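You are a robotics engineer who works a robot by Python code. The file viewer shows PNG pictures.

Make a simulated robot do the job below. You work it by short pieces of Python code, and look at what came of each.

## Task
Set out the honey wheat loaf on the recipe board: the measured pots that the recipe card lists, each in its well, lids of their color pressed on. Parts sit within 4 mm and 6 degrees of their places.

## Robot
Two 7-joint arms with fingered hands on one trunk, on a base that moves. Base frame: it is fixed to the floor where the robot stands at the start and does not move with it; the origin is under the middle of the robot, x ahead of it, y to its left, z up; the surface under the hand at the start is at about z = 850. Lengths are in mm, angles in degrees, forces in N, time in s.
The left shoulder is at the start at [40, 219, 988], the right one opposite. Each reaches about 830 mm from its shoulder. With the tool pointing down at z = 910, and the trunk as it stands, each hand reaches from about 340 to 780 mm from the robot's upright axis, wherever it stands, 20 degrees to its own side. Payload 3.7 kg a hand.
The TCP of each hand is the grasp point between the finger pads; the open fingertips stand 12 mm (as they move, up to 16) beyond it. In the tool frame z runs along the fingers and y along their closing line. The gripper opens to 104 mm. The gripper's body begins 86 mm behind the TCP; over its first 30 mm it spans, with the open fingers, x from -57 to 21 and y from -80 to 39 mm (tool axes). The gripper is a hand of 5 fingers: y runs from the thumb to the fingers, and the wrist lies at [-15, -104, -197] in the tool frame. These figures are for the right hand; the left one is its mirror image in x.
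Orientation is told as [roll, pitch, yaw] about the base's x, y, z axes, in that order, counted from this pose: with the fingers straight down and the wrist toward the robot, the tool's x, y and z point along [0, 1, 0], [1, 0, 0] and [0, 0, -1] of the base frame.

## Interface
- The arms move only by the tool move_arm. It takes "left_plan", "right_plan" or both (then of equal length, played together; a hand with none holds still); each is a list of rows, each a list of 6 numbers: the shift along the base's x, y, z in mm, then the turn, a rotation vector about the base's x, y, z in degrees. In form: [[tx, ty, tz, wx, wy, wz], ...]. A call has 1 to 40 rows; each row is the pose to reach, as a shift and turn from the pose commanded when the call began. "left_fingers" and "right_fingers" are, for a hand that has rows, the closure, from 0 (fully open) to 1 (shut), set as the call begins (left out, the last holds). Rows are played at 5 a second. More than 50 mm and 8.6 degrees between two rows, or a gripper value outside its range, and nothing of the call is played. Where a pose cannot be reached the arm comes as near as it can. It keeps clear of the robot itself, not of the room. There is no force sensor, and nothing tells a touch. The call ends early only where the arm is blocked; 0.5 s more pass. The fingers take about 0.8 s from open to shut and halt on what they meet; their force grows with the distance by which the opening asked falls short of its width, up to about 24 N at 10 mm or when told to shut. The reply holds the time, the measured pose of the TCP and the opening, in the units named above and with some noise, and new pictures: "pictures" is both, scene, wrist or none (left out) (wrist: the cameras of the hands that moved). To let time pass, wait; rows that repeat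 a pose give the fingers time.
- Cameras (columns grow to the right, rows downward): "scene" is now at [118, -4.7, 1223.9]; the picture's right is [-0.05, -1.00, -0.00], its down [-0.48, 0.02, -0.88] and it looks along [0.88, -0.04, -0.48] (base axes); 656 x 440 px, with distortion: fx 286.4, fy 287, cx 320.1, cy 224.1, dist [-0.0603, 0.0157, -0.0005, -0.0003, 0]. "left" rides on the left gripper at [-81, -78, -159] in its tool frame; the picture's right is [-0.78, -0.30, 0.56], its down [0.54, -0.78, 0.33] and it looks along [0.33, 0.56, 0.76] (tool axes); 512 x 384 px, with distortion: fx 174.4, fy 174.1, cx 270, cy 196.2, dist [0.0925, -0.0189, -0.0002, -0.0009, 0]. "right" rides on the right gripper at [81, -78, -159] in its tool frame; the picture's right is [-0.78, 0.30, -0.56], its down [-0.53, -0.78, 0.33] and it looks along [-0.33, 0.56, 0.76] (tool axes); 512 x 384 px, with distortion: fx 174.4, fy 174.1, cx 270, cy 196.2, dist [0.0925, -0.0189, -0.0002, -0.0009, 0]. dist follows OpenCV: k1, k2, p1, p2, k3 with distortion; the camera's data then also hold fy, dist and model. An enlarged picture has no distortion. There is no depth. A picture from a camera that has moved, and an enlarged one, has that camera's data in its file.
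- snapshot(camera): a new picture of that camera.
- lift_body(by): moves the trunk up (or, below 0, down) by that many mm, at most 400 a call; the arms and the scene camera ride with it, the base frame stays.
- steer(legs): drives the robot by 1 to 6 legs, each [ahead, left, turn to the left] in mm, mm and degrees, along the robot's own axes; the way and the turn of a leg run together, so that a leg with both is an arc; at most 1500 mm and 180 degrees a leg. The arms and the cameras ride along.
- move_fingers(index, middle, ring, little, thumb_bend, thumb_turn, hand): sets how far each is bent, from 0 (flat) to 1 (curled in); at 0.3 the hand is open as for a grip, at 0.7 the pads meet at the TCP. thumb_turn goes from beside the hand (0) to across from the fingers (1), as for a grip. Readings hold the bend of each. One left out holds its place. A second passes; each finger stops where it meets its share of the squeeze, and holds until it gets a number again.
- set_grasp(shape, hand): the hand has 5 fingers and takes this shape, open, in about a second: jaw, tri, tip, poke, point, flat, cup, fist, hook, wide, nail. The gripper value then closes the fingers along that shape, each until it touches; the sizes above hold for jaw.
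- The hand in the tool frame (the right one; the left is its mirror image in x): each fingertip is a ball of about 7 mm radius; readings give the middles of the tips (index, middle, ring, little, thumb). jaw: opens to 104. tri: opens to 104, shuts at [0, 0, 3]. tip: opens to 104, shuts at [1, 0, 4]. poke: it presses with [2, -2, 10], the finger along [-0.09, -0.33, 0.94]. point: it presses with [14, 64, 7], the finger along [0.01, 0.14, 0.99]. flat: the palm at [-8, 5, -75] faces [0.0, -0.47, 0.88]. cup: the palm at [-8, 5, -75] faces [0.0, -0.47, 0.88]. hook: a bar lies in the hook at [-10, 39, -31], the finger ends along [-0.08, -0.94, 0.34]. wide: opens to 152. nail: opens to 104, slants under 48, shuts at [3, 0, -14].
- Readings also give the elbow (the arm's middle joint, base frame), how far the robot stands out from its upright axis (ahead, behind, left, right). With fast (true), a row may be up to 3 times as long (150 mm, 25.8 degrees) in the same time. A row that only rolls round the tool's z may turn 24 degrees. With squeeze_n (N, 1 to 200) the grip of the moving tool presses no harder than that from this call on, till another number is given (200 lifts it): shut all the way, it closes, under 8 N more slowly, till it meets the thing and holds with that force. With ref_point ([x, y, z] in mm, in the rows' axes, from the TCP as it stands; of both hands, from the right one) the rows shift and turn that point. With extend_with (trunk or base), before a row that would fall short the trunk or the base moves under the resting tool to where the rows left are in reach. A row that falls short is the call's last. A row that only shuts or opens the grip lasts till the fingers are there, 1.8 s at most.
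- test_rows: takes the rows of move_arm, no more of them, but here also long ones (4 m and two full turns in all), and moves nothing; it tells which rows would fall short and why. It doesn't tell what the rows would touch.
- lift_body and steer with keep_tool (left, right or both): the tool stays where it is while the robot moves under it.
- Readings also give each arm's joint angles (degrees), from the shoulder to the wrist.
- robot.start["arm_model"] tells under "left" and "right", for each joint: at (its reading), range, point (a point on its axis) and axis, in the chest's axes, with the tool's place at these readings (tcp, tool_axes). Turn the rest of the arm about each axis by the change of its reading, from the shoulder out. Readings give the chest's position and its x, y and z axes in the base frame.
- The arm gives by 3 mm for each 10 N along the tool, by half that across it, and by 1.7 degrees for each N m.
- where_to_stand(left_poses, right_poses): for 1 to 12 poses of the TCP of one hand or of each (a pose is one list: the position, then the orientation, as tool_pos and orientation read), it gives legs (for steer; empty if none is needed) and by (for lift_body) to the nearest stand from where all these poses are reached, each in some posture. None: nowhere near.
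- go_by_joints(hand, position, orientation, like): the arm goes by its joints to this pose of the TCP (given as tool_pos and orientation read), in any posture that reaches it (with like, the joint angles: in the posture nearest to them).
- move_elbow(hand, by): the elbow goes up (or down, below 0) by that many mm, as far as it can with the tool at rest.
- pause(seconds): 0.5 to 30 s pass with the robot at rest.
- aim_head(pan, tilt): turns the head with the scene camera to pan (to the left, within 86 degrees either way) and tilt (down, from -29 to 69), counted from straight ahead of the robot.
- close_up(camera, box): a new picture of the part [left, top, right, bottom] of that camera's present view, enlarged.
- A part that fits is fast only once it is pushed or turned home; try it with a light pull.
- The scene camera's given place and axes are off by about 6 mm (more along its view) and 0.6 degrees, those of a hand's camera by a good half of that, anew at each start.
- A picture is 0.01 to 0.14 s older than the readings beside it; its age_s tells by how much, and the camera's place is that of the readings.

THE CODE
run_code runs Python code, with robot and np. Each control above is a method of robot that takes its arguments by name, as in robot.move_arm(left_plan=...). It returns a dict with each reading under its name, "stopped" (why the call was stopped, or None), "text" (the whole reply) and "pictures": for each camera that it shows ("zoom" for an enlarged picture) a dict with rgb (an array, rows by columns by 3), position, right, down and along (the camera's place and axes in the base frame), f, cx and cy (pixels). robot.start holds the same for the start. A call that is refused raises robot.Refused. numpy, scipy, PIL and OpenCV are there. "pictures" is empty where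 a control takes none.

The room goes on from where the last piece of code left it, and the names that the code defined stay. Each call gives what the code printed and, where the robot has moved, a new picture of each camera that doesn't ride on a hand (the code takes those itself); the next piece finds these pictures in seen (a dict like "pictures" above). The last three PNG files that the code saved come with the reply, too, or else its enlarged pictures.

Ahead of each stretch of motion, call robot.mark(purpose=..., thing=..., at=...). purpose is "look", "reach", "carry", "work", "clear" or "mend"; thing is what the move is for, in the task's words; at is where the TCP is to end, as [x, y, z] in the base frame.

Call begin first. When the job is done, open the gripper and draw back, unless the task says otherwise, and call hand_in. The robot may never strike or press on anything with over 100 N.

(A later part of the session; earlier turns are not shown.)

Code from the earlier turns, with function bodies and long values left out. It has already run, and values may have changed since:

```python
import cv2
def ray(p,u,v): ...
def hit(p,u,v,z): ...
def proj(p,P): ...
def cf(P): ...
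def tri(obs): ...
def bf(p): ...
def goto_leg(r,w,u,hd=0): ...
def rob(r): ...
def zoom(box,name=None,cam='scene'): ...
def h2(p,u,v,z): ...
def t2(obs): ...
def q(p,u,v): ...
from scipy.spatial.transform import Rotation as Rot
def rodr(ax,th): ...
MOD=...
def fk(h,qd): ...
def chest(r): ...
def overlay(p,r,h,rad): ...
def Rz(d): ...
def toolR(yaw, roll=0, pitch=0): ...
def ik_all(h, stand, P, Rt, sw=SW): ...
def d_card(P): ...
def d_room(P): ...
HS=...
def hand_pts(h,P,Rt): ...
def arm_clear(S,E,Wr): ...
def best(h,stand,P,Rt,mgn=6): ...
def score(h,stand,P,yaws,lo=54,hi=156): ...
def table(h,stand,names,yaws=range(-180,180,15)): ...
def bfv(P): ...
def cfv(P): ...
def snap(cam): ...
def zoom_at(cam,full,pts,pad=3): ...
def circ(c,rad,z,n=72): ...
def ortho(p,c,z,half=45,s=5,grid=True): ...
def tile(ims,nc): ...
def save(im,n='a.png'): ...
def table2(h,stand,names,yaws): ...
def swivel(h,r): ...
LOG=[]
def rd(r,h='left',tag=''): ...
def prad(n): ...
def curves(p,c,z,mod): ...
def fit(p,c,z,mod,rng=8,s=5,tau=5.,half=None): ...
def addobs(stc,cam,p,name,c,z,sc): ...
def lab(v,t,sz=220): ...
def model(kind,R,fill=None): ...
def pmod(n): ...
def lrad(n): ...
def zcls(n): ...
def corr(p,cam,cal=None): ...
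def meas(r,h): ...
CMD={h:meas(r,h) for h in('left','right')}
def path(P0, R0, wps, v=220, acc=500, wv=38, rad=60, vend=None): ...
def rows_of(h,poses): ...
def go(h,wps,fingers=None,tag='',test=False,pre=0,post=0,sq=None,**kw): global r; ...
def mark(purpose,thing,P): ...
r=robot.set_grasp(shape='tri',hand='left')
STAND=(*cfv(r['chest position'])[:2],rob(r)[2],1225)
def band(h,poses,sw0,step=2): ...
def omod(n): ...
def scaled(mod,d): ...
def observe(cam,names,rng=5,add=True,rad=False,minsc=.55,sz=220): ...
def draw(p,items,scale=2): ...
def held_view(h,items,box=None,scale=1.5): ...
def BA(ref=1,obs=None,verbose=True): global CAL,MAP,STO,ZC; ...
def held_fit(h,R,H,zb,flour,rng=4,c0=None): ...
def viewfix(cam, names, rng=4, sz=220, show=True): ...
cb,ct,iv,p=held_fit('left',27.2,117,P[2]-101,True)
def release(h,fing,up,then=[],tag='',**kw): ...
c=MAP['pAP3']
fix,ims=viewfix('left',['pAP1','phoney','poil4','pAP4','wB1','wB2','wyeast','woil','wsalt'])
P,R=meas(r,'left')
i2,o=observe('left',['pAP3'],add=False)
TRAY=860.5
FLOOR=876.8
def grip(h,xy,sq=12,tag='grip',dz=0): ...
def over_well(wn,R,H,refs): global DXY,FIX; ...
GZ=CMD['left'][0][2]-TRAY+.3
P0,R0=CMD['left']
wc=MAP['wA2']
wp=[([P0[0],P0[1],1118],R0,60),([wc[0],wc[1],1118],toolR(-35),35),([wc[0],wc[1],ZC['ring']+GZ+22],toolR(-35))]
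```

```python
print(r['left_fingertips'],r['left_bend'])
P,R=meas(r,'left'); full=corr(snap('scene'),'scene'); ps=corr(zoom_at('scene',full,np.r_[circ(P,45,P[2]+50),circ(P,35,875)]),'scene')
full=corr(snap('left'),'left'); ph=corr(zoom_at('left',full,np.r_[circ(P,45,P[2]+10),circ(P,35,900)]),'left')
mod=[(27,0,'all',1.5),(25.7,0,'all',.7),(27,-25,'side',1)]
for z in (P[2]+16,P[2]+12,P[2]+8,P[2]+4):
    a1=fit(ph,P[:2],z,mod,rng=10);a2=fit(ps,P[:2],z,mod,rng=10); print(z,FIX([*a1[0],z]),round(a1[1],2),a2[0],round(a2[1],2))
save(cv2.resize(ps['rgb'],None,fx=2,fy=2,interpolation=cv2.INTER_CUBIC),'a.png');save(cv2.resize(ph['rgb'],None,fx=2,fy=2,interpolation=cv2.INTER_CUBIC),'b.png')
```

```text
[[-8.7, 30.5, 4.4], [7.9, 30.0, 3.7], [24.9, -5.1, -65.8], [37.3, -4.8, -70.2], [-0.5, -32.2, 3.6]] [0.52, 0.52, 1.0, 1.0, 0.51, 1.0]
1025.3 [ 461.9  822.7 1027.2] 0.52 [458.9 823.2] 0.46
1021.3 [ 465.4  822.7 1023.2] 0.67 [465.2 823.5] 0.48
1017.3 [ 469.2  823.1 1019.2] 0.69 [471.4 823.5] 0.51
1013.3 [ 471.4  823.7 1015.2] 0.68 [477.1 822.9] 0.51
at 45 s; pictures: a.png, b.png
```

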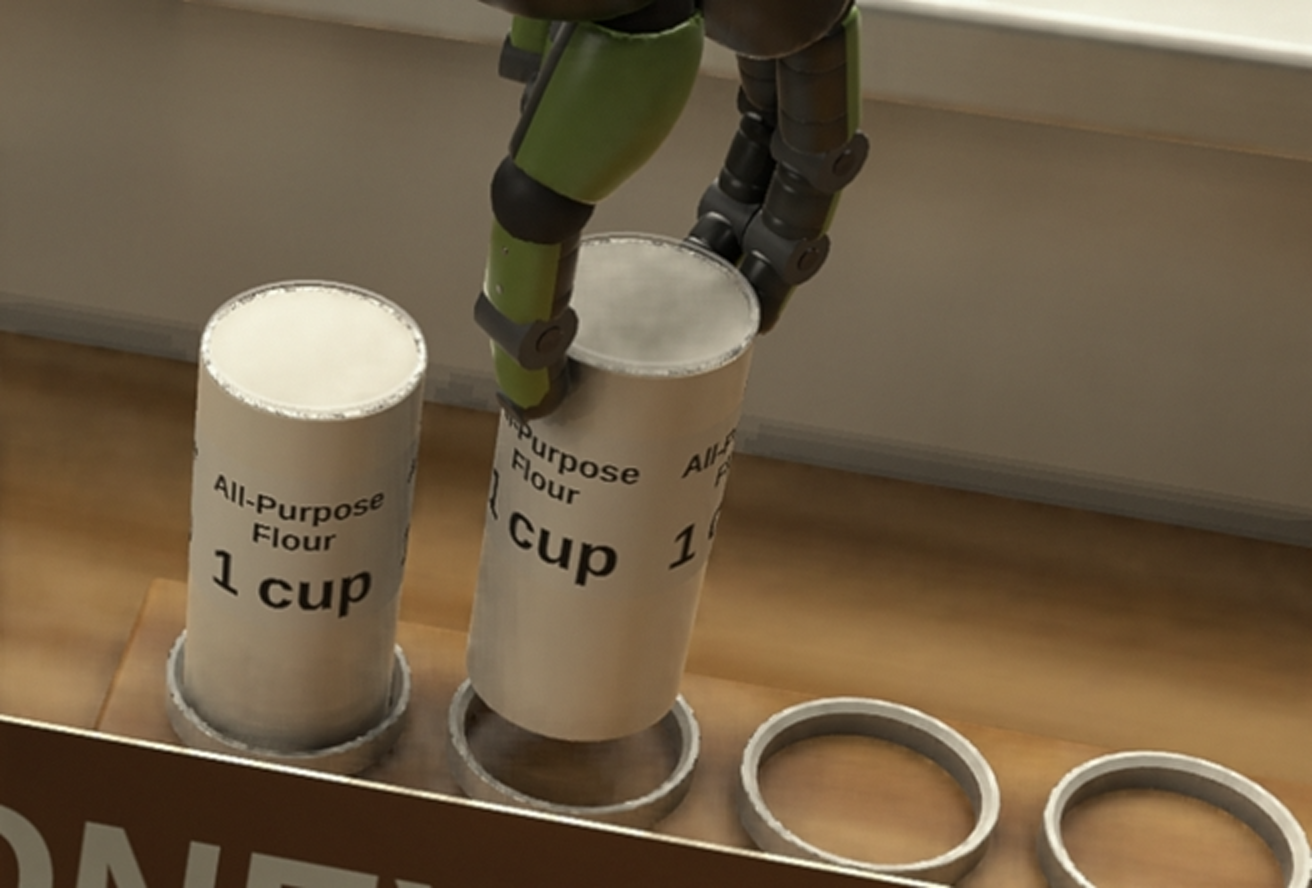

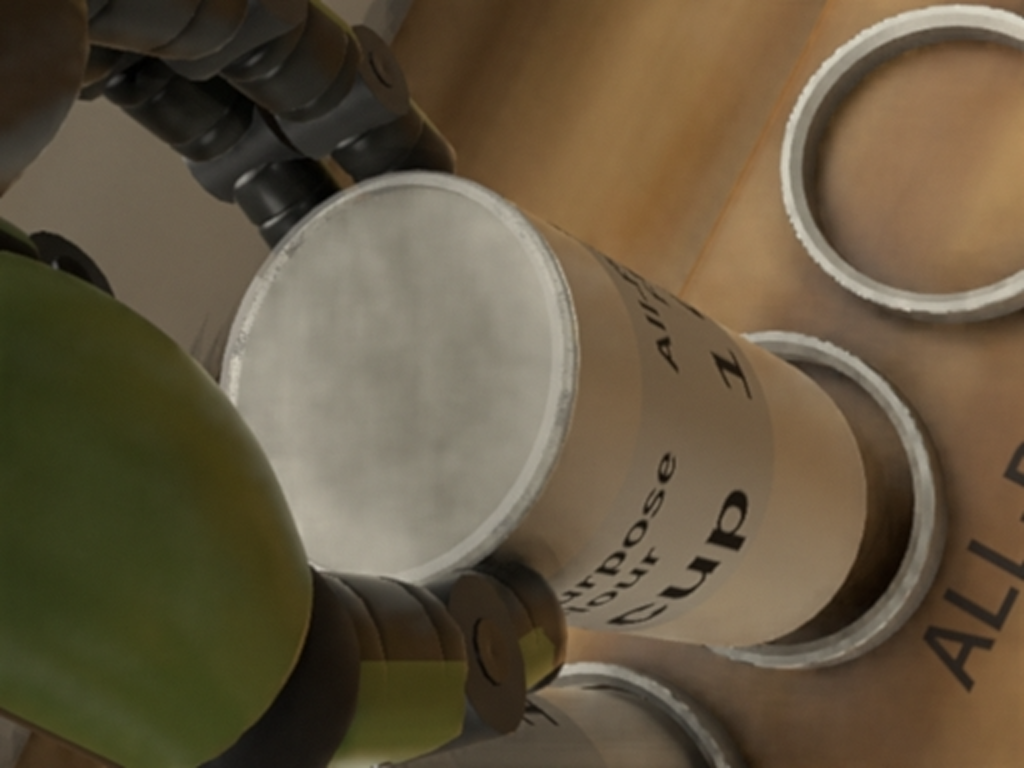

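```python
mod=[(26.9,0,'near',1),(26.9,45,'side',1.5)]
_,o=observe('scene',['wA3','wA4'],add=False); ds=np.mean([o[k]-MAP[k] for k in o],0); print('scene off',ds)
for g in (101,104,107,110):
    z=P[2]-g; a1=fit(ph,P[:2],z,mod,rng=7,half=52);a2=fit(ps,P[:2],z+1.9,mod,rng=10,half=52); print(g,FIX([*a1[0],z]),round(a1[1],2),a2[0]-ds,round(a2[1],2))
```

```text
scene off [-0.2  0. ]
101 [466.8 824.  910.2] 0.9 [462.  824.6] 0.79
104 [467.8 824.4 907.2] 0.87 [465.3 824.8] 0.79
107 [468.5 824.6 904.2] 0.82 [468.5 824.9] 0.76
110 [469.4 825.1 901.2] 0.76 [472.  824.8] 0.72
at 45 s; pictures: 313_zoom.png, 314_zoom.png
```

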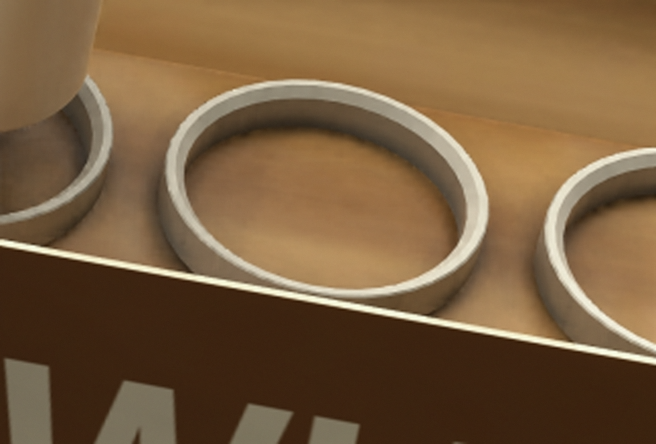

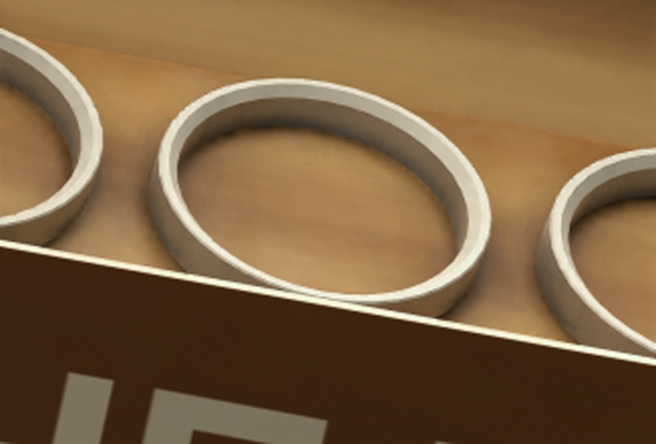

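```python
GZ=107
def seat(dxy,refs,extra=1.0,tag='seat'):
    P0,R0=CMD['left']; zt=FLOOR+GZ-extra; d=np.array([dxy[0],dxy[1],0]); P1=P0+d
    go('left',[([P1[0],P1[1],ZC['ring']+GZ+6],R0,4),([P1[0],P1[1],zt],R0)],v=45,acc=200,vend=60,post=1,tag=tag)
    fix,ims=viewfix('left',['w'+n for n in refs]); P,_=meas(r,'left'); print('  foot z',fix(P)[2]-GZ)
    full=corr(snap('left'),'left'); p=zoom_at('left',full,np.r_[circ(P,42,P[2]+10),circ(P,42,877)]); im=[p['rgb']]
    if P[0]>440: im.append(zoom_at('scene',corr(snap('scene'),'scene'),np.r_[circ(P,35,1000),circ(P,35,875)])['rgb'])
    save(tile(im,2),'a.png')
seat([0.9,-2.6],['A3','A4','A5','B1','B2','oil','honey'])
```

```text
seat t 46.2 P [470.4 818.8 982.7] ori [  0.2   0.3 -34.9] wd 45.6 sw 89 clr 57 q [ 77  67 -80  77  76 -51  15] cz 1230.8 
  viewfix n=7 rms 0.16 TCP true [471.2 818.8 985. ] cmd [470.2 819.4 982.8]
  foot z 878.0194986318857
at 46 s; pictures: scene, a.png
```

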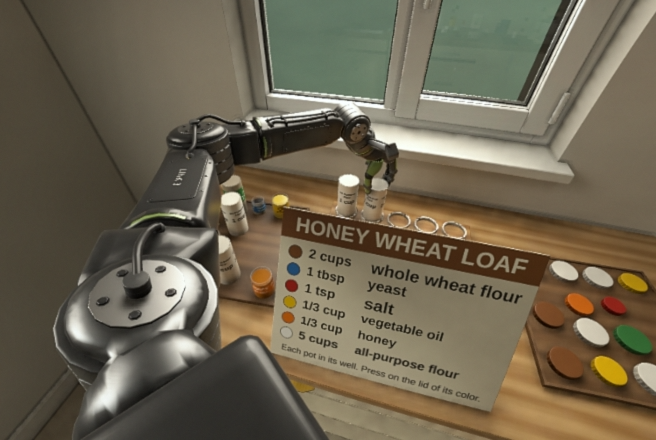

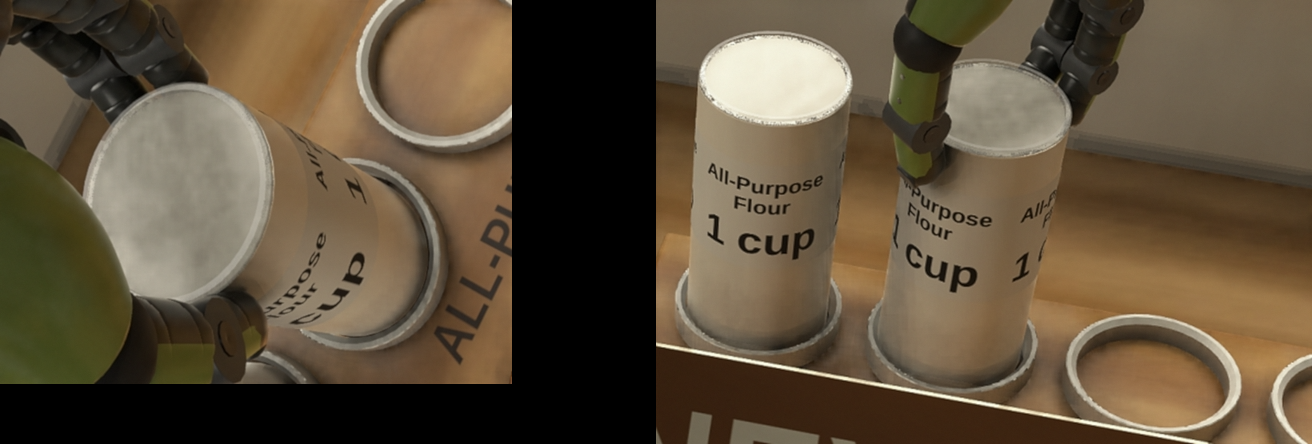

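```python
def jac(h,q_):
    T,R,pts,axs=fk(h,q_); return T,R,np.r_[np.cross(axs,T-pts).T/1000,axs.T],pts
def sw_q(h,q_):
    T,R,pts,axs=fk(h,q_); S,E,Wr=pts[1],pts[3],pts[5]
    n=(Wr-S)/np.linalg.norm(Wr-S); dn=np.array([0,0,-1.])+n*n[2]; dn/=np.linalg.norm(dn); out=np.cross(n,dn)*(1 if h=='left' else -1)
    return np.degrees(np.arctan2((E-S)@out,(E-S)@dn))
def sim(h,q0,poses,stand,k=0.,qref=None,wt=None):
    q_=np.array(q0,float); Rc=Rz(stand[2]); c=np.array([stand[0],stand[1],stand[3]]); out=[]; rg=MOD[h]['rng']; Wi=np.diag(np.ones(7) if wt is None else wt)
    for P,Rt in poses:
        Pc=Rc.T@(P-c); Rl=Rc.T@Rt
        for it in range(6):
            T,R,J,pts=jac(h,q_); e=np.r_[(Pc-T)/1000,Rot.from_matrix(Rl@R.T).as_rotvec()]*(.4 if it<3 else 1)
            Ji=Wi@J.T@np.linalg.inv(J@Wi@J.T+1e-5*np.eye(6)); dq=np.degrees(Ji@e)
            if k and it==0: dq+=k*(np.eye(7)-Ji@J)@((rg.mean(1) if qref is None else qref)-q_)
            q_=np.clip(q_+dq,rg[:,0]-1,rg[:,1]+1)
        X=fk(h,q_)[2]@Rc.T+c; out.append((q_.copy(),sw_q(h,q_),float(arm_clear(X[1][None],X[3][None],X[5][None])[0])))
    return out
LG={t:d for t,h,d in LOG if h=='left'}; L0=[d for t,h,d in LOG if h=='left'][0]
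def ps_(d): return meas(d,'left')
segs=[(L0,'hover AP2',[([250,1000,1260],toolR(-60)),([252,1080,1170],toolR(-75))]),(LG['hover AP2'],'down',[]),(LG['down'],'over A1',[([259,1081,1105],toolR(-75),50),([468,896,1105],toolR(-50),70)]),(LG['open'],'at AP3',[([470,896,1054],toolR(-50),35),([348,1077,1045],toolR(-55),45)]),(LG['grip'],'over A2',[([348,1077,1118],toolR(-55),60),([469,822,1118],toolR(-35),35)])]
for d0,t,wp in segs:
    poses=path(*ps_(d0),wp+[ps_(LG[t])])
    print(t,'start %.0f real %.0f'%(swivel('left',d0),swivel('left',LG[t])),[round(sim('left',d0['left_joint angles'],poses,STAND,k)[-1][1]) for k in (0,.02,.05,.2)])
STAND=(*STAND[:3],1230)
for n,z in (('oil',921),('honey',921),('salt',909),('yeast',909),('A4',977),('A5',977)):
    for y in ((-120,-135) if n in('salt','yeast') else (-30,-50,-70,-90)):
        k=ik_all('left',STAND,(*MAP['w'+n],z),toolR(y),np.radians(np.arange(80,141,10.)))
        print(n,y,None if k is None else ('d %.0f'%k['d'],arm_clear(k['S'],k['E'],k['Wr']).round(),k['mg'].max(0).round()))
```

```text
hover AP2 start 77 real 73 [81, 86, 90, 92]
down start 73 real 85 [85, 88, 92, 102]
over A1 start 85 real 94 [95, 90, 83, 60]
at AP3 start 96 real 98 [98, 103, 108, 111]
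over A2 start 98 real 87 [88, 82, 73, 51]
oil -30 ('d 449', array([-32.,  -8.,  14.,  27.,  34.,  37.,  39.]), array([51., 51., 45., 29., 14.,  2.,  2.]))
oil -50 ('d 465', array([-22.,  -2.,  19.,  36.,  47.,  53.,  56.]), array([55., 55., 46., 29., 14.,  2.,  1.]))
oil -70 ('d 493', array([-13.,   4.,  23.,  42.,  57.,  66.,  73.]), array([64., 64., 48., 31., 16.,  3., -2.]))
oil -90 ('d 527', array([-12.,   6.,  24.,  43.,  60.,  72.,  81.]), array([56., 53., 46., 33., 19.,  7., -4.]))
honey -30 ('d 493', array([-45., -15.,  15.,  29.,  34.,  36.,  37.]), array([53., 58., 45., 32., 20., 10., -0.]))
honey -50 ('d 504', array([-44., -15.,  14.,  38.,  47.,  52.,  54.]), array([63., 59., 45., 32., 20.,  9., -1.]))
honey -70 ('d 527', array([-40., -14.,  11.,  36.,  55.,  63.,  68.]), array([64., 60., 46., 34., 21., 10., -0.]))
honey -90 ('d 559', array([-35., -14.,   7.,  27.,  45.,  62.,  70.]), array([54., 53., 42., 35., 24., 12.,  2.]))
salt -120 ('d 514', array([-36., -15.,   9.,  33.,  51.,  60.,  65.]), array([47., 52., 47., 33., 20.,  8., -2.]))
salt -135 ('d 539', array([-45., -21.,   3.,  27.,  48.,  60.,  67.]), array([36., 41., 46., 35., 22., 11.,  0.]))
yeast -120 ('d 479', array([16., 22., 30., 38., 47., 55., 64.]), array([39., 45., 51., 30., 10., -0.,  4.]))
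yeast -135 ('d 499', array([11., 19., 29., 40., 51., 63., 70.]), array([30., 36., 41., 32., 15.,  0., -1.]))
A4 -30 ('d 538', array([-10.,  14.,  39.,  62.,  84., 100., 107.]), array([57., 59., 45., 32., 20.,  9., -2.]))
A4 -50 ('d 555', array([ -7.,  15.,  36.,  57.,  76.,  94., 107.]), array([55., 55., 46., 33., 21.,  9., -2.]))
A4 -70 ('d 583', array([-1., 15., 30., 45., 59., 72., 82.]), array([41., 41., 41., 35., 23., 12.,  1.]))
A4 -90 None
A5 -30 ('d 572', array([-5., 13., 32., 49., 65., 80., 91.]), array([47., 47., 46., 35., 24., 13.,  3.]))
A5 -50 ('d 585', array([-2., 13., 29., 43., 56., 68., 79.]), array([39., 39., 39., 36., 25., 14.,  4.]))
A5 -70 ('d 610', array([ 7., 11., 15., 18., 22., 25., 27.]), array([14., 14., 14., 14., 14., 14.,  7.]))
A5 -90 None
at 46 s; pictures: none, as the robot has not moved
```

```python
def q_at(h,q0,P,R,sw,stand=None):
    k=ik_all(h,stand or STAND,P,R,np.radians([float(sw)])); Q=k['Q'][:,0]; return Q[np.abs(Q-q0).sum(1).argmin()]
def simseq(h,q0,pose,seq,stand=None):
    stand=stand or STAND; q_=np.array(q0); rg=MOD[h]['rng']
    for name,wp in seq:
        if isinstance(wp,(int,float)):
            z0=fk(h,q_)[2][3][2]; q_=q_at(h,q_,*pose,wp,stand); print('  elbow',name,wp,'dz %.0f'%(fk(h,q_)[2][3][2]-z0)); continue
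        poses=path(*pose,wp); o=sim(h,q_,poses,stand); q_=o[-1][0]; pose=poses[-1]; Q=np.array([x[0] for x in o]); mg=np.minimum(Q-rg[:,0],rg[:,1]-Q).min(0)
        hc=min((d_room(hand_pts(h,P,R)[0])-HS[:,3]).min() for P,R in poses)
        print('%-10s sw %3.0f minclr %3.0f hand %3.0f  margin %3.0f(j%d)'%(name,o[-1][1],min(x[2] for x in o),hc,mg.min(),mg.argmin()+1),q_.round())
    return q_,pose
def W_(xy,z,y,rad=None): return ([xy[0],xy[1],z],toolR(y))+((rad,) if rad else ())
M=MAP; qn=r['left_joint angles']; Pn=CMD['left'][0]
for sw in (120,128):
  print(sw)
  simseq('left',qn,CMD['left'],[('to oil',[W_(Pn,1060,-35,35),W_(M['poil'],1040,-35,50),W_(M['poil'],905,-35)]),('',sw),
 ('oil well',[W_(M['poil'],1000,-35,40),W_((350,980),1070,-45),W_(M['woil'],1070,-60,50),W_(M['woil'],921,-60)]),
 ('to honey',[W_(M['woil'],1050,-60,50),W_((330,1060),1050,-50),W_((250,1060),1010,-45),W_(M['phoney'],975,-45,25),W_(M['phoney'],905,-45)]),
 ('honey well',[W_(M['phoney'],975,-45,25),W_((290,1040),1010,-45),W_((360,940),1060,-50),W_(M['whoney'],1060,-60,50),W_(M['whoney'],921,-60)]),
 ('to AP1',[W_(M['whoney'],1060,-60,50),W_((340,1080),1060,-60),W_(M['pAP1'],1030,-70,30),W_(M['pAP1'],961,-70)]),
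 ('A5',[W_(M['pAP1'],1040,-70,40),W_((350,1000),1120,-50),W_(M['wA5'],1120,-30,50),W_(M['wA5'],977,-30)]),
 ('to salt',[W_(M['wA5'],1080,-30,50),W_((330,1060),1070,-50),W_(M['psalt'],1020,-60,40),W_(M['psalt'],893,-60)]),
 ('salt well',[W_(M['psalt'],990,-60,40),W_((300,1040),1060,-85),W_(M['wsalt']+[30,0],1060,-120,50),W_(M['wsalt'],980,-120),W_(M['wsalt'],909,-120)]),
 ])
```

```text
120
to oil     sw 114 minclr  59 hand  45  margin  38(j5) [ 70.  92. -98.  71. 126. -32. -41.]
  elbow  120 dz 16
oil well   sw 143 minclr  66 hand  36  margin   1(j1) [-65. 140.  22.  85. 147.  -9. -28.]
to honey   sw 142 minclr  72 hand  11  margin   3(j1) [ 39. 121. -96. 130. 142.   3. -63.]
honey well sw 143 minclr  88 hand  11  margin  -1(j1) [-67. 148.  27.  74. 144. -11. -15.]
to AP1     sw 127 minclr  89 hand  38  margin  -1(j1) [ 58. 129. -97. 107. 150. -46. -94.]
A5         sw 135 minclr 132 hand  46  margin  -1(j1) [-67. 148.  36.  55. 110. -30.  37.]
to salt    sw  40 minclr 117 hand  46  margin  -1(j1) [ -35.   26.   82.   96.   79. -105.  -76.]
salt well  sw 132 minclr 102 hand  35  margin  -1(j1) [-67. 142.  36.  75. 165. -45. -96.]
128
to oil     sw 114 minclr  59 hand  45  margin  38(j5) [ 70.  92. -98.  71. 126. -32. -41.]
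  elbow  128 dz 34
oil well   sw 146 minclr  67 hand  36  margin  -1(j5) [-64. 142.  19.  85. 163.  -8. -42.]
to honey   sw 141 minclr  72 hand  11  margin  -1(j5) [ 41. 121. -97. 130. 154.   3. -75.]
honey well sw 144 minclr  86 hand  11  margin  -1(j1) [-67. 148.  25.  74. 150. -10. -20.]
to AP1     sw 128 minclr  87 hand  38  margin  -1(j1) [ 57. 129. -97. 107. 152. -45. -95.]
A5         sw 135 minclr 132 hand  46  margin  -1(j1) [-67. 148.  36.  55. 110. -30.  37.]
to salt    sw  40 minclr 117 hand  46  margin  -1(j1) [ -35.   26.   82.   96.   79. -105.  -76.]
salt well  sw 132 minclr 102 hand  35  margin  -1(j1) [-67. 142.  36.  75. 165. -45. -96.]
at 46 s; pictures: none, as the robot has not moved
```

```python
SEQ=[('to oil',[W_(Pn,1060,-35,35),W_(M['poil'],1040,-35,50),W_(M['poil'],905,-35)]),
 ('oil well',[W_(M['poil'],1000,-35,40),W_((350,980),1070,-45),W_(M['woil'],1070,-60,50),W_(M['woil'],921,-60)]),
 ('to honey',[W_(M['woil'],1050,-60,50),W_((330,1060),1050,-50),W_((250,1060),1010,-45),W_(M['phoney'],975,-45,25),W_(M['phoney'],905,-45)]),
 ('honey well',[W_(M['phoney'],975,-45,25),W_((290,1040),1010,-45),W_((360,940),1060,-50),W_(M['whoney'],1060,-60,50),W_(M['whoney'],921,-60)]),
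 ('to AP1',[W_(M['whoney'],1060,-60,50),W_((340,1080),1060,-60),W_(M['pAP1'],1030,-70,30),W_(M['pAP1'],961,-70)]),
 ('A5',[W_(M['pAP1'],1040,-70,40),W_((350,1000),1120,-50),W_(M['wA5'],1120,-30,50),W_(M['wA5'],977,-30)]),
 ('to salt',[W_(M['wA5'],1080,-30,50),W_((330,1060),1070,-50),W_(M['psalt'],1020,-60,40),W_(M['psalt'],893,-60)]),
 ('salt well',[W_(M['psalt'],990,-60,40),W_((300,1040),1060,-85),W_(M['wsalt']+[30,0],1060,-120,50),W_(M['wsalt'],980,-120),W_(M['wsalt'],909,-120)]),
 ]
simseq('left',qn,CMD['left'],SEQ);
for sw in (100,105,110):
    simseq('left',qn,CMD['left'],SEQ[:1]+[('',sw)]+SEQ[1:]);
```

```text
to oil     sw 114 minclr  59 hand  45  margin  38(j5) [ 70.  92. -98.  71. 126. -32. -41.]
oil well   sw  88 minclr  -2 hand  36  margin  40(j5) [ 68.  58. -79.  85.  77. -44.   3.]
to honey   sw 119 minclr   3 hand  11  margin  11(j4) [  73.  126. -113.  130.   78.  -19.   -7.]
honey well sw  81 minclr -38 hand  11  margin  11(j4) [ 69.  42. -76.  73.  71. -49.   8.]
to AP1     sw 104 minclr -34 hand  38  margin  13(j2) [  84.  132. -103.  107.  127.  -58.  -76.]
A5         sw  64 minclr -34 hand  46  margin  13(j2) [ 73.  27. -60.  49.  49. -62.  26.]
to salt    sw 109 minclr -29 hand  46  margin   5(j2) [  91.  139. -116.   96.  129.  -55.  -88.]
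salt well  sw  83 minclr -31 hand  35  margin   6(j2) [ 67.  47. -75.  73. 110. -67. -69.]
to oil     sw 114 minclr  59 hand  45  margin  38(j5) [ 70.  92. -98.  71. 126. -32. -41.]
  elbow  100 dz -35
oil well   sw 119 minclr  51 hand  36  margin  -1(j3) [ 102.   53. -130.   85.   98.  -23.    5.]
to honey   sw  69 minclr  56 hand  11  margin  -1(j2) [ 125.  148. -124.  130.   73.  -64.  -24.]
honey well sw 120 minclr  53 hand  11  margin  -1(j2) [  97.   37. -127.   73.   99.  -25.   11.]
to AP1     sw  59 minclr  58 hand  38  margin   5(j2) [ 131.  142. -106.  107.   97.  -93.  -62.]
A5         sw 114 minclr  56 hand  46  margin   6(j2) [  95.   27. -117.   49.   89.  -42.   35.]
to salt    sw  62 minclr  62 hand  46  margin  -1(j2) [ 128.  148. -106.   96.   94.  -88.  -75.]
salt well  sw 113 minclr  41 hand  35  margin  -1(j2) [  92.   45. -118.   73.  141.  -51.  -82.]
to oil     sw 114 minclr  59 hand  45  margin  38(j5) [ 70.  92. -98.  71. 126. -32. -41.]
  elbow  105 dz -22
oil well   sw 117 minclr  49 hand  36  margin  -1(j3) [ 101.   53. -128.   85.   97.  -24.    5.]
to honey   sw  70 minclr  55 hand  11  margin  -1(j2) [ 124.  148. -124.  130.   73.  -63.  -24.]
honey well sw 120 minclr  52 hand  11  margin  -1(j2) [  97.   38. -126.   73.   99.  -25.   11.]
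to AP1     sw  59 minclr  58 hand  38  margin   6(j2) [ 130.  141. -106.  107.   97.  -93.  -62.]
A5         sw 114 minclr  56 hand  46  margin   6(j2) [  94.   27. -116.   49.   88.  -42.   35.]
to salt    sw  63 minclr  61 hand  46  margin  -1(j2) [ 127.  148. -106.   96.   94.  -88.  -75.]
salt well  sw 113 minclr  41 hand  35  margin  -1(j2) [  92.   45. -118.   73.  141.  -52.  -81.]
to oil     sw 114 minclr  59 hand  45  margin  38(j5) [ 70.  92. -98.  71. 126. -32. -41.]
  elbow  110 dz -9
oil well   sw 110 minclr  39 hand  36  margin  14(j3) [  94.   56. -117.   85.   91.  -30.    6.]
to honey   sw  81 minclr  44 hand  11  margin   4(j2) [ 114.  143. -124.  130.   75.  -53.  -21.]
honey well sw 112 minclr  43 hand  11  margin   4(j2) [  92.   40. -116.   73.   92.  -30.   12.]
to AP1     sw  69 minclr  49 hand  38  margin   8(j2) [ 121.  139. -106.  107.  103.  -85.  -64.]
A5         sw 104 minclr  39 hand  46  margin   8(j2) [  90.   28. -106.   49.   80.  -46.   35.]
to salt    sw  72 minclr  45 hand  46  margin  -1(j2) [ 120.  148. -108.   96.  100.  -81.  -76.]
salt well  sw 108 minclr  29 hand  35  margin  -1(j2) [  88.   46. -111.   73.  135.  -54.  -79.]
at 46 s; pictures: none, as the robot has not moved
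```

```python
def outcome(h,q0,pose,wps,dsw=(0,),stand=None):
    res=[]; stand=stand or STAND; rg=MOD[h]['rng']; s0=sw_q(h,q0)
    for d in dsw:
        q_=q_at(h,np.array(q0),*pose,s0+d,stand) if d else np.array(q0); ps=pose; row=[]
        for wp in wps:
            poses=path(*ps,wp); o=sim(h,q_,poses,stand); q_=o[-1][0]; ps=poses[-1]; Q=np.array([x[0] for x in o])
            row.append((round(o[-1][1]),round(min(x[2] for x in o)),round(np.minimum(Q-rg[:,0],rg[:,1]-Q).min())))
        res.append(row)
    return res
for yp in (-10,-35,-55,-70):
    for yw in (-60,):
        wps=[[W_(Pn,1060,-35,35),W_(M['poil'],1040,yp,50),W_(M['poil'],905,yp)],[W_(M['poil'],1000,yp,40),W_((360,980),1090,(yp+yw)/2),W_(M['woil'],1090,yw,50),W_(M['woil'],950,yw)]]
        print(yp,yw,outcome('left',qn,CMD['left'],wps,(-4,0,4)))
```

```text
-10 -60 [[(113, 53, 48), (83, 1, 40)], [(112, 59, 48), (88, 12, 40)], [(111, 65, 42), (92, 21, 40)]]
-35 -60 [[(114, 53, 37), (82, -1, 39)], [(114, 59, 38), (87, 10, 40)], [(113, 65, 38), (91, 20, 41)]]
-55 -60 [[(113, 53, 22), (81, -3, 24)], [(114, 59, 21), (86, 8, 24)], [(115, 65, 20), (90, 18, 23)]]
-70 -60 [[(106, 53, 25), (81, -4, 26)], [(109, 59, 21), (85, 7, 23)], [(112, 65, 18), (90, 17, 20)]]
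at 46 s; pictures: none, as the robot has not moved
```

```python
mark('clear','all-purpose flour pot',CMD['left'][0]+[0,0,60])
release('left',0.28,62,tag='open',v=150,acc=300)
qn=r['left_joint angles']; q1=q_at('left',np.array(qn),*CMD['left'],111); dz=fk('left',q1)[2][3][2]-fk('left',qn)[2][3][2]; print(dz)
mark('reach','vegetable oil pot',[*M['poil'],905])
r=robot.move_elbow(hand='left',by=float(round(dz))); rd(r,'left','elbow'); print(r['text'][:200])
qn=r['left_joint angles']
wps=[[W_(M['poil'],1045,-35,60),W_(M['poil'],905,-35)],[W_(M['poil'],1000,-35,40),W_((360,980),1090,-48),W_(M['woil'],1090,-60,50),W_(M['woil'],921,-60)]]
print(outcome('left',qn,CMD['left'],wps,(-4,0,4)))
```

```text
open t 48.5 P [ 470.9  819.5 1047.3] ori [  0.3   0.2 -34.9] wd 76.8 sw 83 clr 78 q [ 83  67 -77  78  78 -60  13] cz 1230.8 
81.75995486908035
elbow t 50.4 P [ 471.   819.3 1047.1] ori [  0.3   0.2 -34.9] wd 76.8 sw 111 clr 123 q [ 120   62 -133   78   98  -42   14] cz 1231.8 
time_s: 50.4
left_tool_pos: [1315.7, -29.3, 1047.1]
left_orientation: [0.3, 0.2, -87.9]
left_width: 76.8
left_shape: tri
left_bend: [0.41, 0.41, 0.95, 0.96, 0.41, 0.99]
left_fingertips: [[-8.8, 45.2, 
[[(108, 115, 2), (114, 46, 5)], [(105, 120, -1), (116, 48, 1)], [(101, 125, -1), (117, 49, -1)]]
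at 50 s; pictures: scene
```

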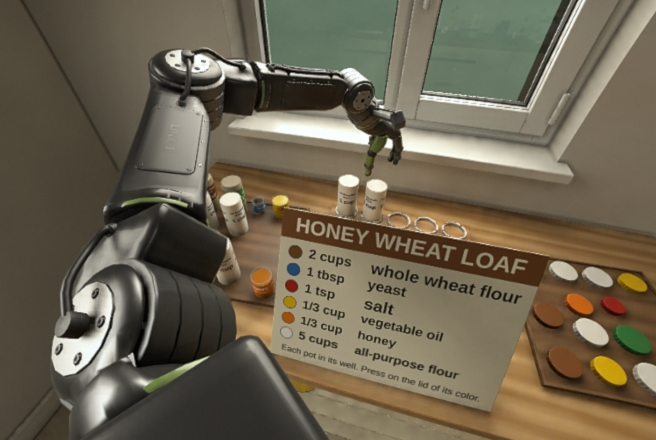

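```python
def at_pot(n,refs):
    global GXY
    P,R=meas(r,'left'); i2,o=observe('left',['p'+n],add=False,sz=400,rng=5); d=o['p'+n]-P[:2]; print('  pot - tcp',d,'tool',(R.T@[*d,0])[:2],'map - cmd',M['p'+n]-CMD['left'][0][:2])
    try: fix,ims=viewfix('left',refs)
    except Exception as e: print('no viewfix')
    GXY=CMD['left'][0][:2]+d
    full=corr(snap('left'),'left'); p=zoom_at('left',full,np.r_[circ(P,60,P[2]+10),circ(P,45,860)]); save(tile(i2+[p['rgb']],2),'a.png')
go('left',wps[0],fingers=.32,v=200,acc=450,vend=200,post=1,tag='at oil')
at_pot('oil',['wB1','wB2','wyeast','pAP4','pAP1','phoney'])
```

```text
at oil t 53.4 P [ 425.  1087.9  906.2] ori [  0.3   0.2 -34.9] wd 72.6 sw 109 clr 162 q [ 111   94 -134   72  119  -34  -37] cz 1232.6 
  pot - tcp [-0.8 -1.6] tool [-1.8  0.2] map - cmd [0. 0.]
wyeast out of view
pAP4 out of view
pAP1 out of view
phoney out of view
  viewfix n=1 rms 0.03 TCP true [ 425.8 1087.9  906.5] cmd [ 425.3 1087.   905. ]
at 53 s; pictures: scene, a.png
```

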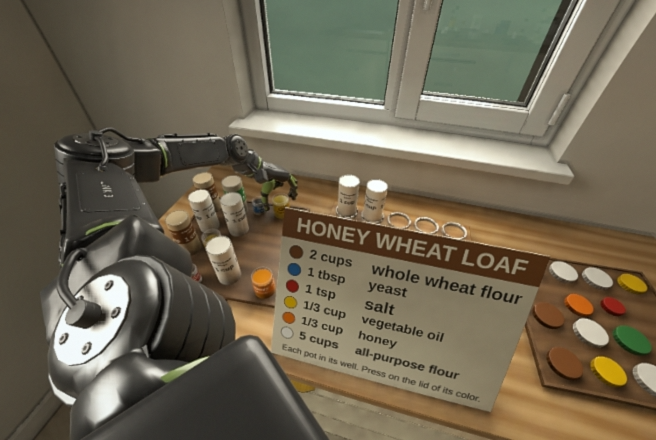

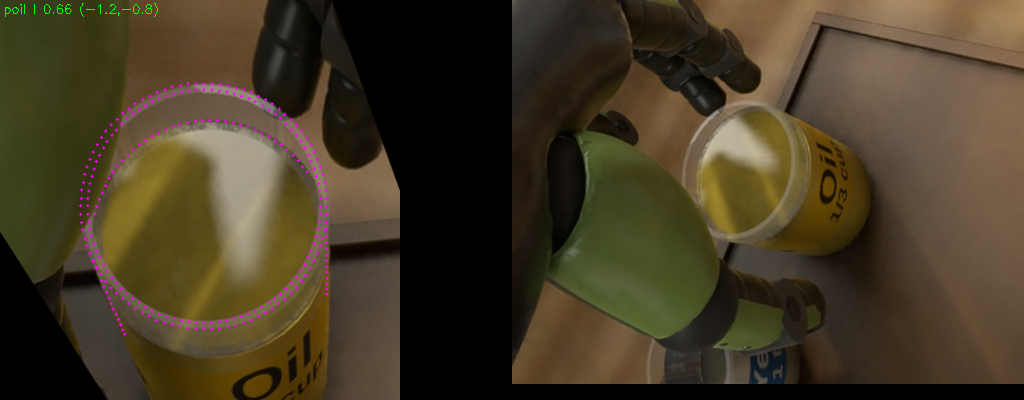

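```python
def grip(h,xy,sq=18,tag='grip',dz=0,post=6):
    P0,R0=CMD[h]; go(h,[([xy[0],xy[1],P0[2]+dz],R0)],fingers=1,sq=sq,post=post,tag=tag); print('  tips',r[h+'_fingertips'])
grip('left',CMD['left'][0][:2]+[-.5,-1.2],dz=-1)
P,R=meas(r,'left'); cb,ct,iv,p=held_fit('left',23,60,TRAY,False); print('foot-tcp',cb-P[:2],'top-tcp',ct-P[:2]); save(tile(iv+[p['rgb']],3))
qn=r['left_joint angles']
wp=[W_(CMD['left'][0],1010,-35,50),W_((370,980),1085,-48),W_(M['woil'],1085,-60,60),W_(M['woil'],950,-60)]
print(outcome('left',qn,CMD['left'],[wp,[W_(M['woil'],920,-60)]],(-3,0,3)))
```

```text
grip t 55.3 P [ 425.2 1086.9  904.1] ori [  0.2   0.2 -34.9] wd 38.7 sw 109 clr 162 q [ 111   94 -134   72  119  -34  -37] cz 1232.6 
  tips [[-9.8, 26.0, 3.8], [9.0, 25.2, 3.8], [25.6, -7.1, -58.0], [36.3, -8.5, -64.4], [0.0, -29.6, 2.7]]
foot-tcp [-2.7  0.8] top-tcp [-2.8  1.3]
[[(115, 63, 0), (117, 49, 19)], [(108, 52, 14), (110, 38, 30)], [(99, 35, 31), (100, 22, 46)]]
at 55 s; pictures: scene, a.png
```

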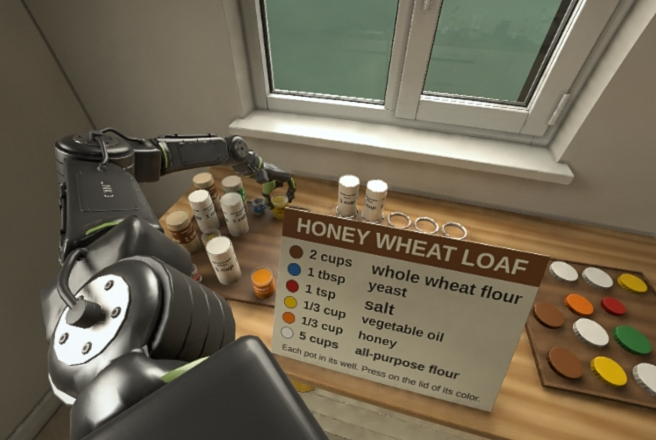

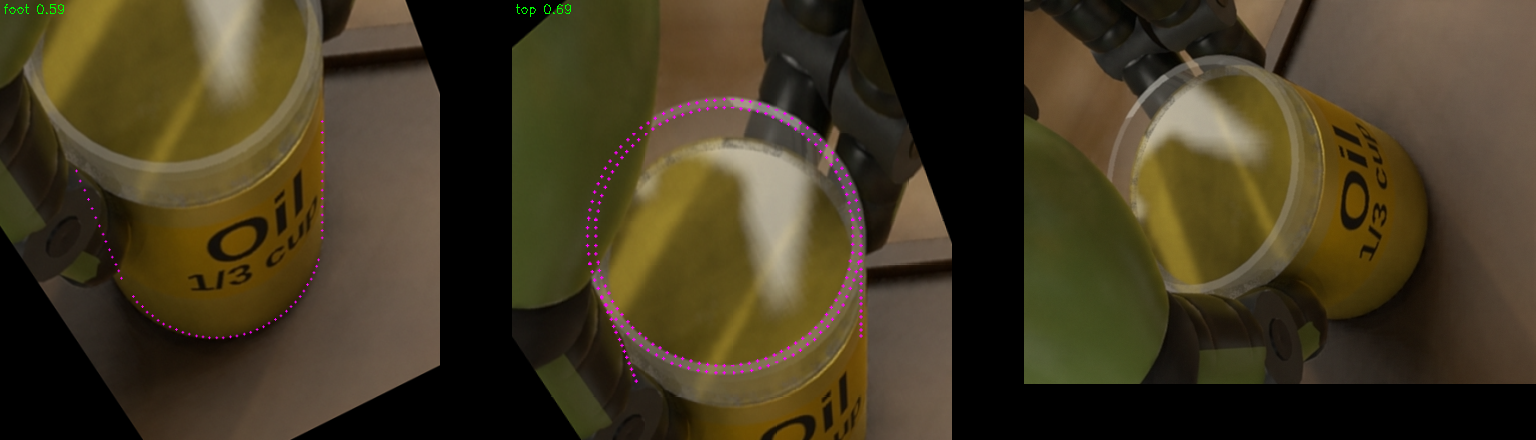

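```python
GZ=904.5-TRAY; TOP0=R.T@np.r_[ct-P[:2],0]; FOOT0=R.T@np.r_[cb-P[:2],0]
off=(toolR(-60)@FOOT0)[:2]; wc=M['woil']-off
mark('carry','vegetable oil pot',[*wc,FLOOR+GZ])
wp=[W_(CMD['left'][0],1010,-35,50),W_((370,980),1075,-48),W_(wc,1075,-60,70),W_(wc,ZC['ring']+GZ+20,-60)]
go('left',wp,v=170,acc=280,vend=200,post=1,tag='over oil well')
def over_well(wn,R,H,refs,rng=5):
    global DXY,FIX
    fix,ims=viewfix('left',[n if n[0] in 'plq' else 'w'+n for n in refs]); FIX=fix
    P,Rt=meas(r,'left'); cb,ct,iv,p=held_fit('left',R,H,P[2]-GZ,True,rng=rng,c0=P[:2]+(Rt@FOOT0)[:2])
    foot=fix([*cb,P[2]-GZ]); DXY=MAP['w'+wn]-foot[:2]
    print('  foot',foot,'foot moved in hand',Rt.T@np.r_[cb-P[:2],0]-FOOT0,'top moved',Rt.T@np.r_[ct-P[:2],0]-TOP0,'need',DXY)
    i3,o=observe('left',['w'+wn],add=False,sz=440); print('  ring direct',fix([*o['w'+wn],ZC['ring']])[:2]-MAP['w'+wn])
    save(tile(iv+i3,3),'a.png')
over_well('oil',23,60,['A4','A5','honey','salt','A3','yeast'])
```

```text
over oil well t 60.1 P [377.6 703.2 951.2] ori [  0.2  -0.1 -59.6] wd 37.1 sw 104 clr 48 q [  94   58 -111   87   88  -36    7] cz 1229.3 
wyeast out of view
  viewfix n=3 rms 0.07 TCP true [378.8 703.  953.2] cmd [377.8 703.7 948.9]
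  foot [373.6 705.5 909.1] foot moved in hand [-2.4 -2.2 -0. ] top moved [-2.2 -2.2 -0. ] need [ 2.2 -0. ]
  ring direct [-0.9  0. ]
at 60 s; pictures: scene, a.png
```

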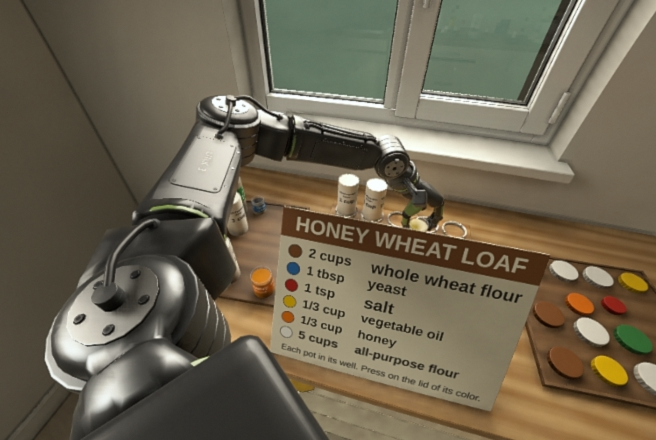

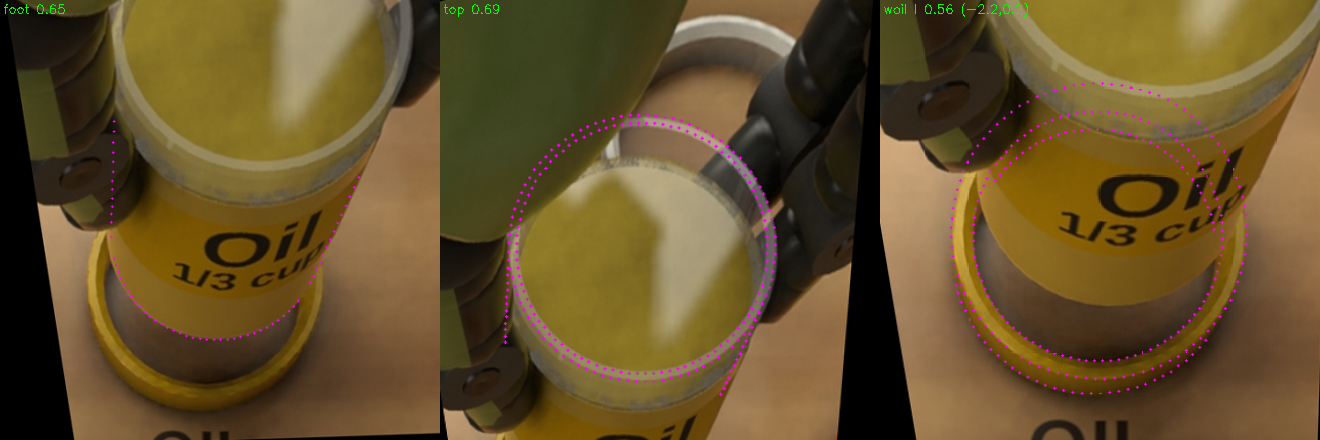

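```python
def over_well(wn,R,H,refs,rng=5):
    global DXY,FIX,GZ,FZ
    fix,ims=viewfix('left',[n if n[0] in 'plq' and n!='oil' else 'w'+n for n in refs]); FIX=fix
    P,Rt=meas(r,'left'); cb,ct,iv,p=held_fit('left',R,H,P[2]-GZ,True,rng=9,c0=P[:2]+(Rt@FOOT0)[:2])
    mv=Rt.T@np.r_[ct-P[:2],0]-TOP0; slip=-(mv[0]*81+mv[1]*78)/112.4/(112.4/(159+GZ-H)); GZ+=slip
    cb,ct,iv,p=held_fit('left',R,H,P[2]-GZ,True,rng=3,c0=P[:2]+(Rt@FOOT0)[:2])
    foot=fix([*cb,P[2]-GZ]); i3,o=observe('left',['w'+wn],add=False,sz=440,rng=4); rd_=fix([*o['w'+wn],ZC['ring']])[:2]-MAP['w'+wn]
    DXY=MAP['w'+wn]+(rd_/2 if np.hypot(*rd_)<1.6 else 0)-foot[:2]; FZ=foot[2]
    print('  slip %.1f GZ %.1f'%(slip,GZ),'foot',foot,'foot moved',Rt.T@np.r_[cb-P[:2],0]-FOOT0,'top moved',Rt.T@np.r_[ct-P[:2],0]-TOP0,'ring direct',rd_,'need',DXY)
    save(tile(iv+i3,3),'a.png')
def seat(dxy,refs,extra=1.0,tag='seat'):
    P0,R0=CMD['left']; dz=FZ-FLOOR+extra; P1=P0+[dxy[0],dxy[1],0]
    go('left',[(P1-[0,0,max(dz-15,2)],R0,4),(P1-[0,0,dz],R0)],v=45,acc=200,vend=60,post=1,tag=tag)
    fix,ims=viewfix('left',['w'+n for n in refs]); P,_=meas(r,'left'); print('  foot z',fix(P)[2]-GZ)
    full=corr(snap('left'),'left'); p=zoom_at('left',full,np.r_[circ(P,42,P[2]+10),circ(P,42,877)]); im=[cv2.resize(p['rgb'],None,fx=1.5,fy=1.5,interpolation=cv2.INTER_CUBIC)]
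    if P[0]>440: im.append(zoom_at('scene',corr(snap('scene'),'scene'),np.r_[circ(P,35,1000),circ(P,35,875)])['rgb'])
    save(tile(im,len(im)),'b.png')
refs=['A4','A5','honey','salt']
over_well('oil',23,60,refs)
if np.hypot(*DXY)<2.5: seat(DXY,refs)
```

```text
viewfix n=3 rms 0.07 TCP true [378.8 703.  953.1] cmd [377.8 703.7 948.9]
  slip 3.9 GZ 47.9 foot [375.1 704.8 905.2] foot moved [-1.4 -0.9 -0. ] top moved [-0.3 -0.  -0. ] ring direct [-0.9  0. ] need [0.2 0.7]
seat t 61.4 P [377.  703.6 922. ] ori [  0.2  -0.1 -59.6] wd 37.1 sw 107 clr 36 q [  90   57 -112   86   87  -32    8] cz 1234.6 
  viewfix n=2 rms 0.08 TCP true [377.2 703.4 923. ] cmd [378.  704.3 919.5]
  foot z 875.1442399771287
at 61 s; pictures: scene, a.png, b.png
```

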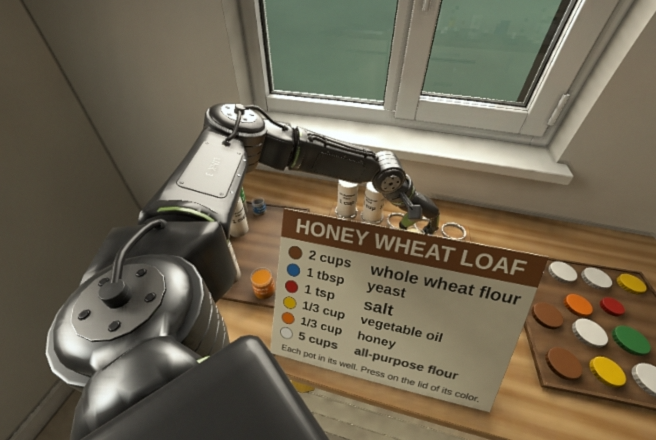

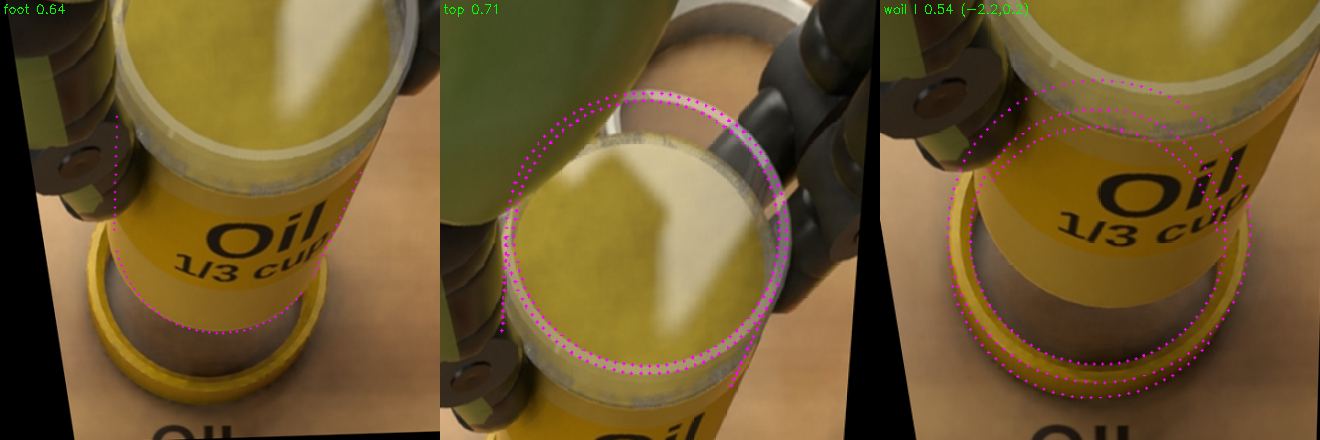

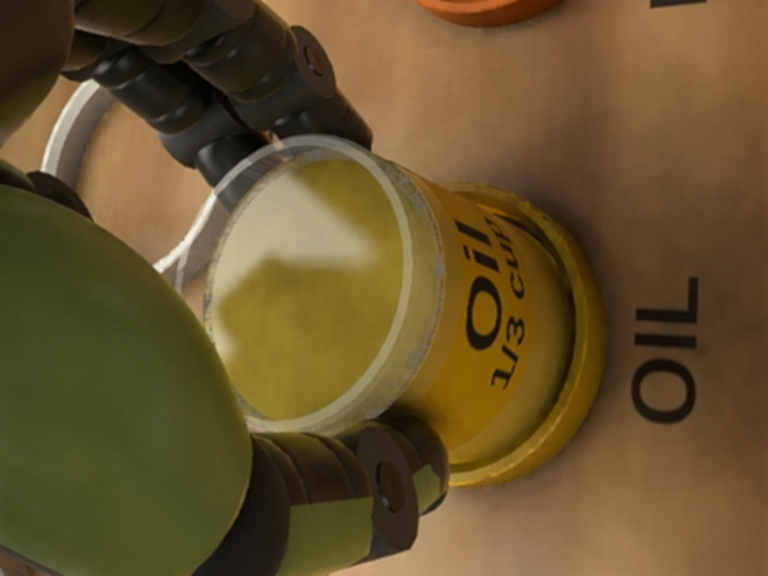

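```python
qn=r['left_joint angles']; Pn=CMD['left'][0]; c=M['phoney']
wps=[[W_(Pn,1050,-60,60),W_((340,1020),1050,-50),W_((250,1050),1020,-45,40),W_(c,975,-45,30),W_(c,904,-45)],
     [W_(c,975,-45,30),W_((290,1040),1020,-45),W_((360,930),1070,-52),W_(M['whoney'],1070,-60,70),W_(M['whoney'],950,-60)],[W_(M['whoney'],920,-60)]]
print(outcome('left',qn,CMD['left'],wps,(-4,0,4)))
mark('clear','vegetable oil pot',Pn+[0,0,100])
go('left',[(Pn+[0,0,1.5],CMD['left'][1])],fingers=.32,pre=1,tag='open')
mark('reach','honey pot',[*c,904])
go('left',wps[0],v=210,acc=450,vend=200,post=1,tag='at honey')
at_pot('honey',['pAP1','poil4','psalt','wyeast','wB1','wB2'])
```

```text
[[(94, 31, 9), (100, 29, 9), (101, 16, 44)], [(87, 38, 7), (105, 44, 7), (107, 30, 37)], [(80, 45, 3), (111, 58, 3), (112, 43, 31)]]
open t 63.1 P [377.5 704.1 923.5] ori [  0.2  -0.1 -59.6] wd 73.4 sw 106 clr 36 q [  90   57 -111   85   87  -32    7] cz 1234.7 
at honey t 67.8 P [ 163.6 1027.5  905.5] ori [  0.4   0.1 -45.1] wd 73.6 sw 102 clr 102 q [  94  133 -121  130   77  -34  -14] cz 1232.8 
  pot - tcp [-0.9 -1.4] tool [-1.7  0.4] map - cmd [0. 0.]
psalt out of view
  viewfix n=2 rms 0.15 TCP true [ 164.4 1027.7  906. ] cmd [ 163.7 1025.7  904. ]
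at 68 s; pictures: scene, a.png
```

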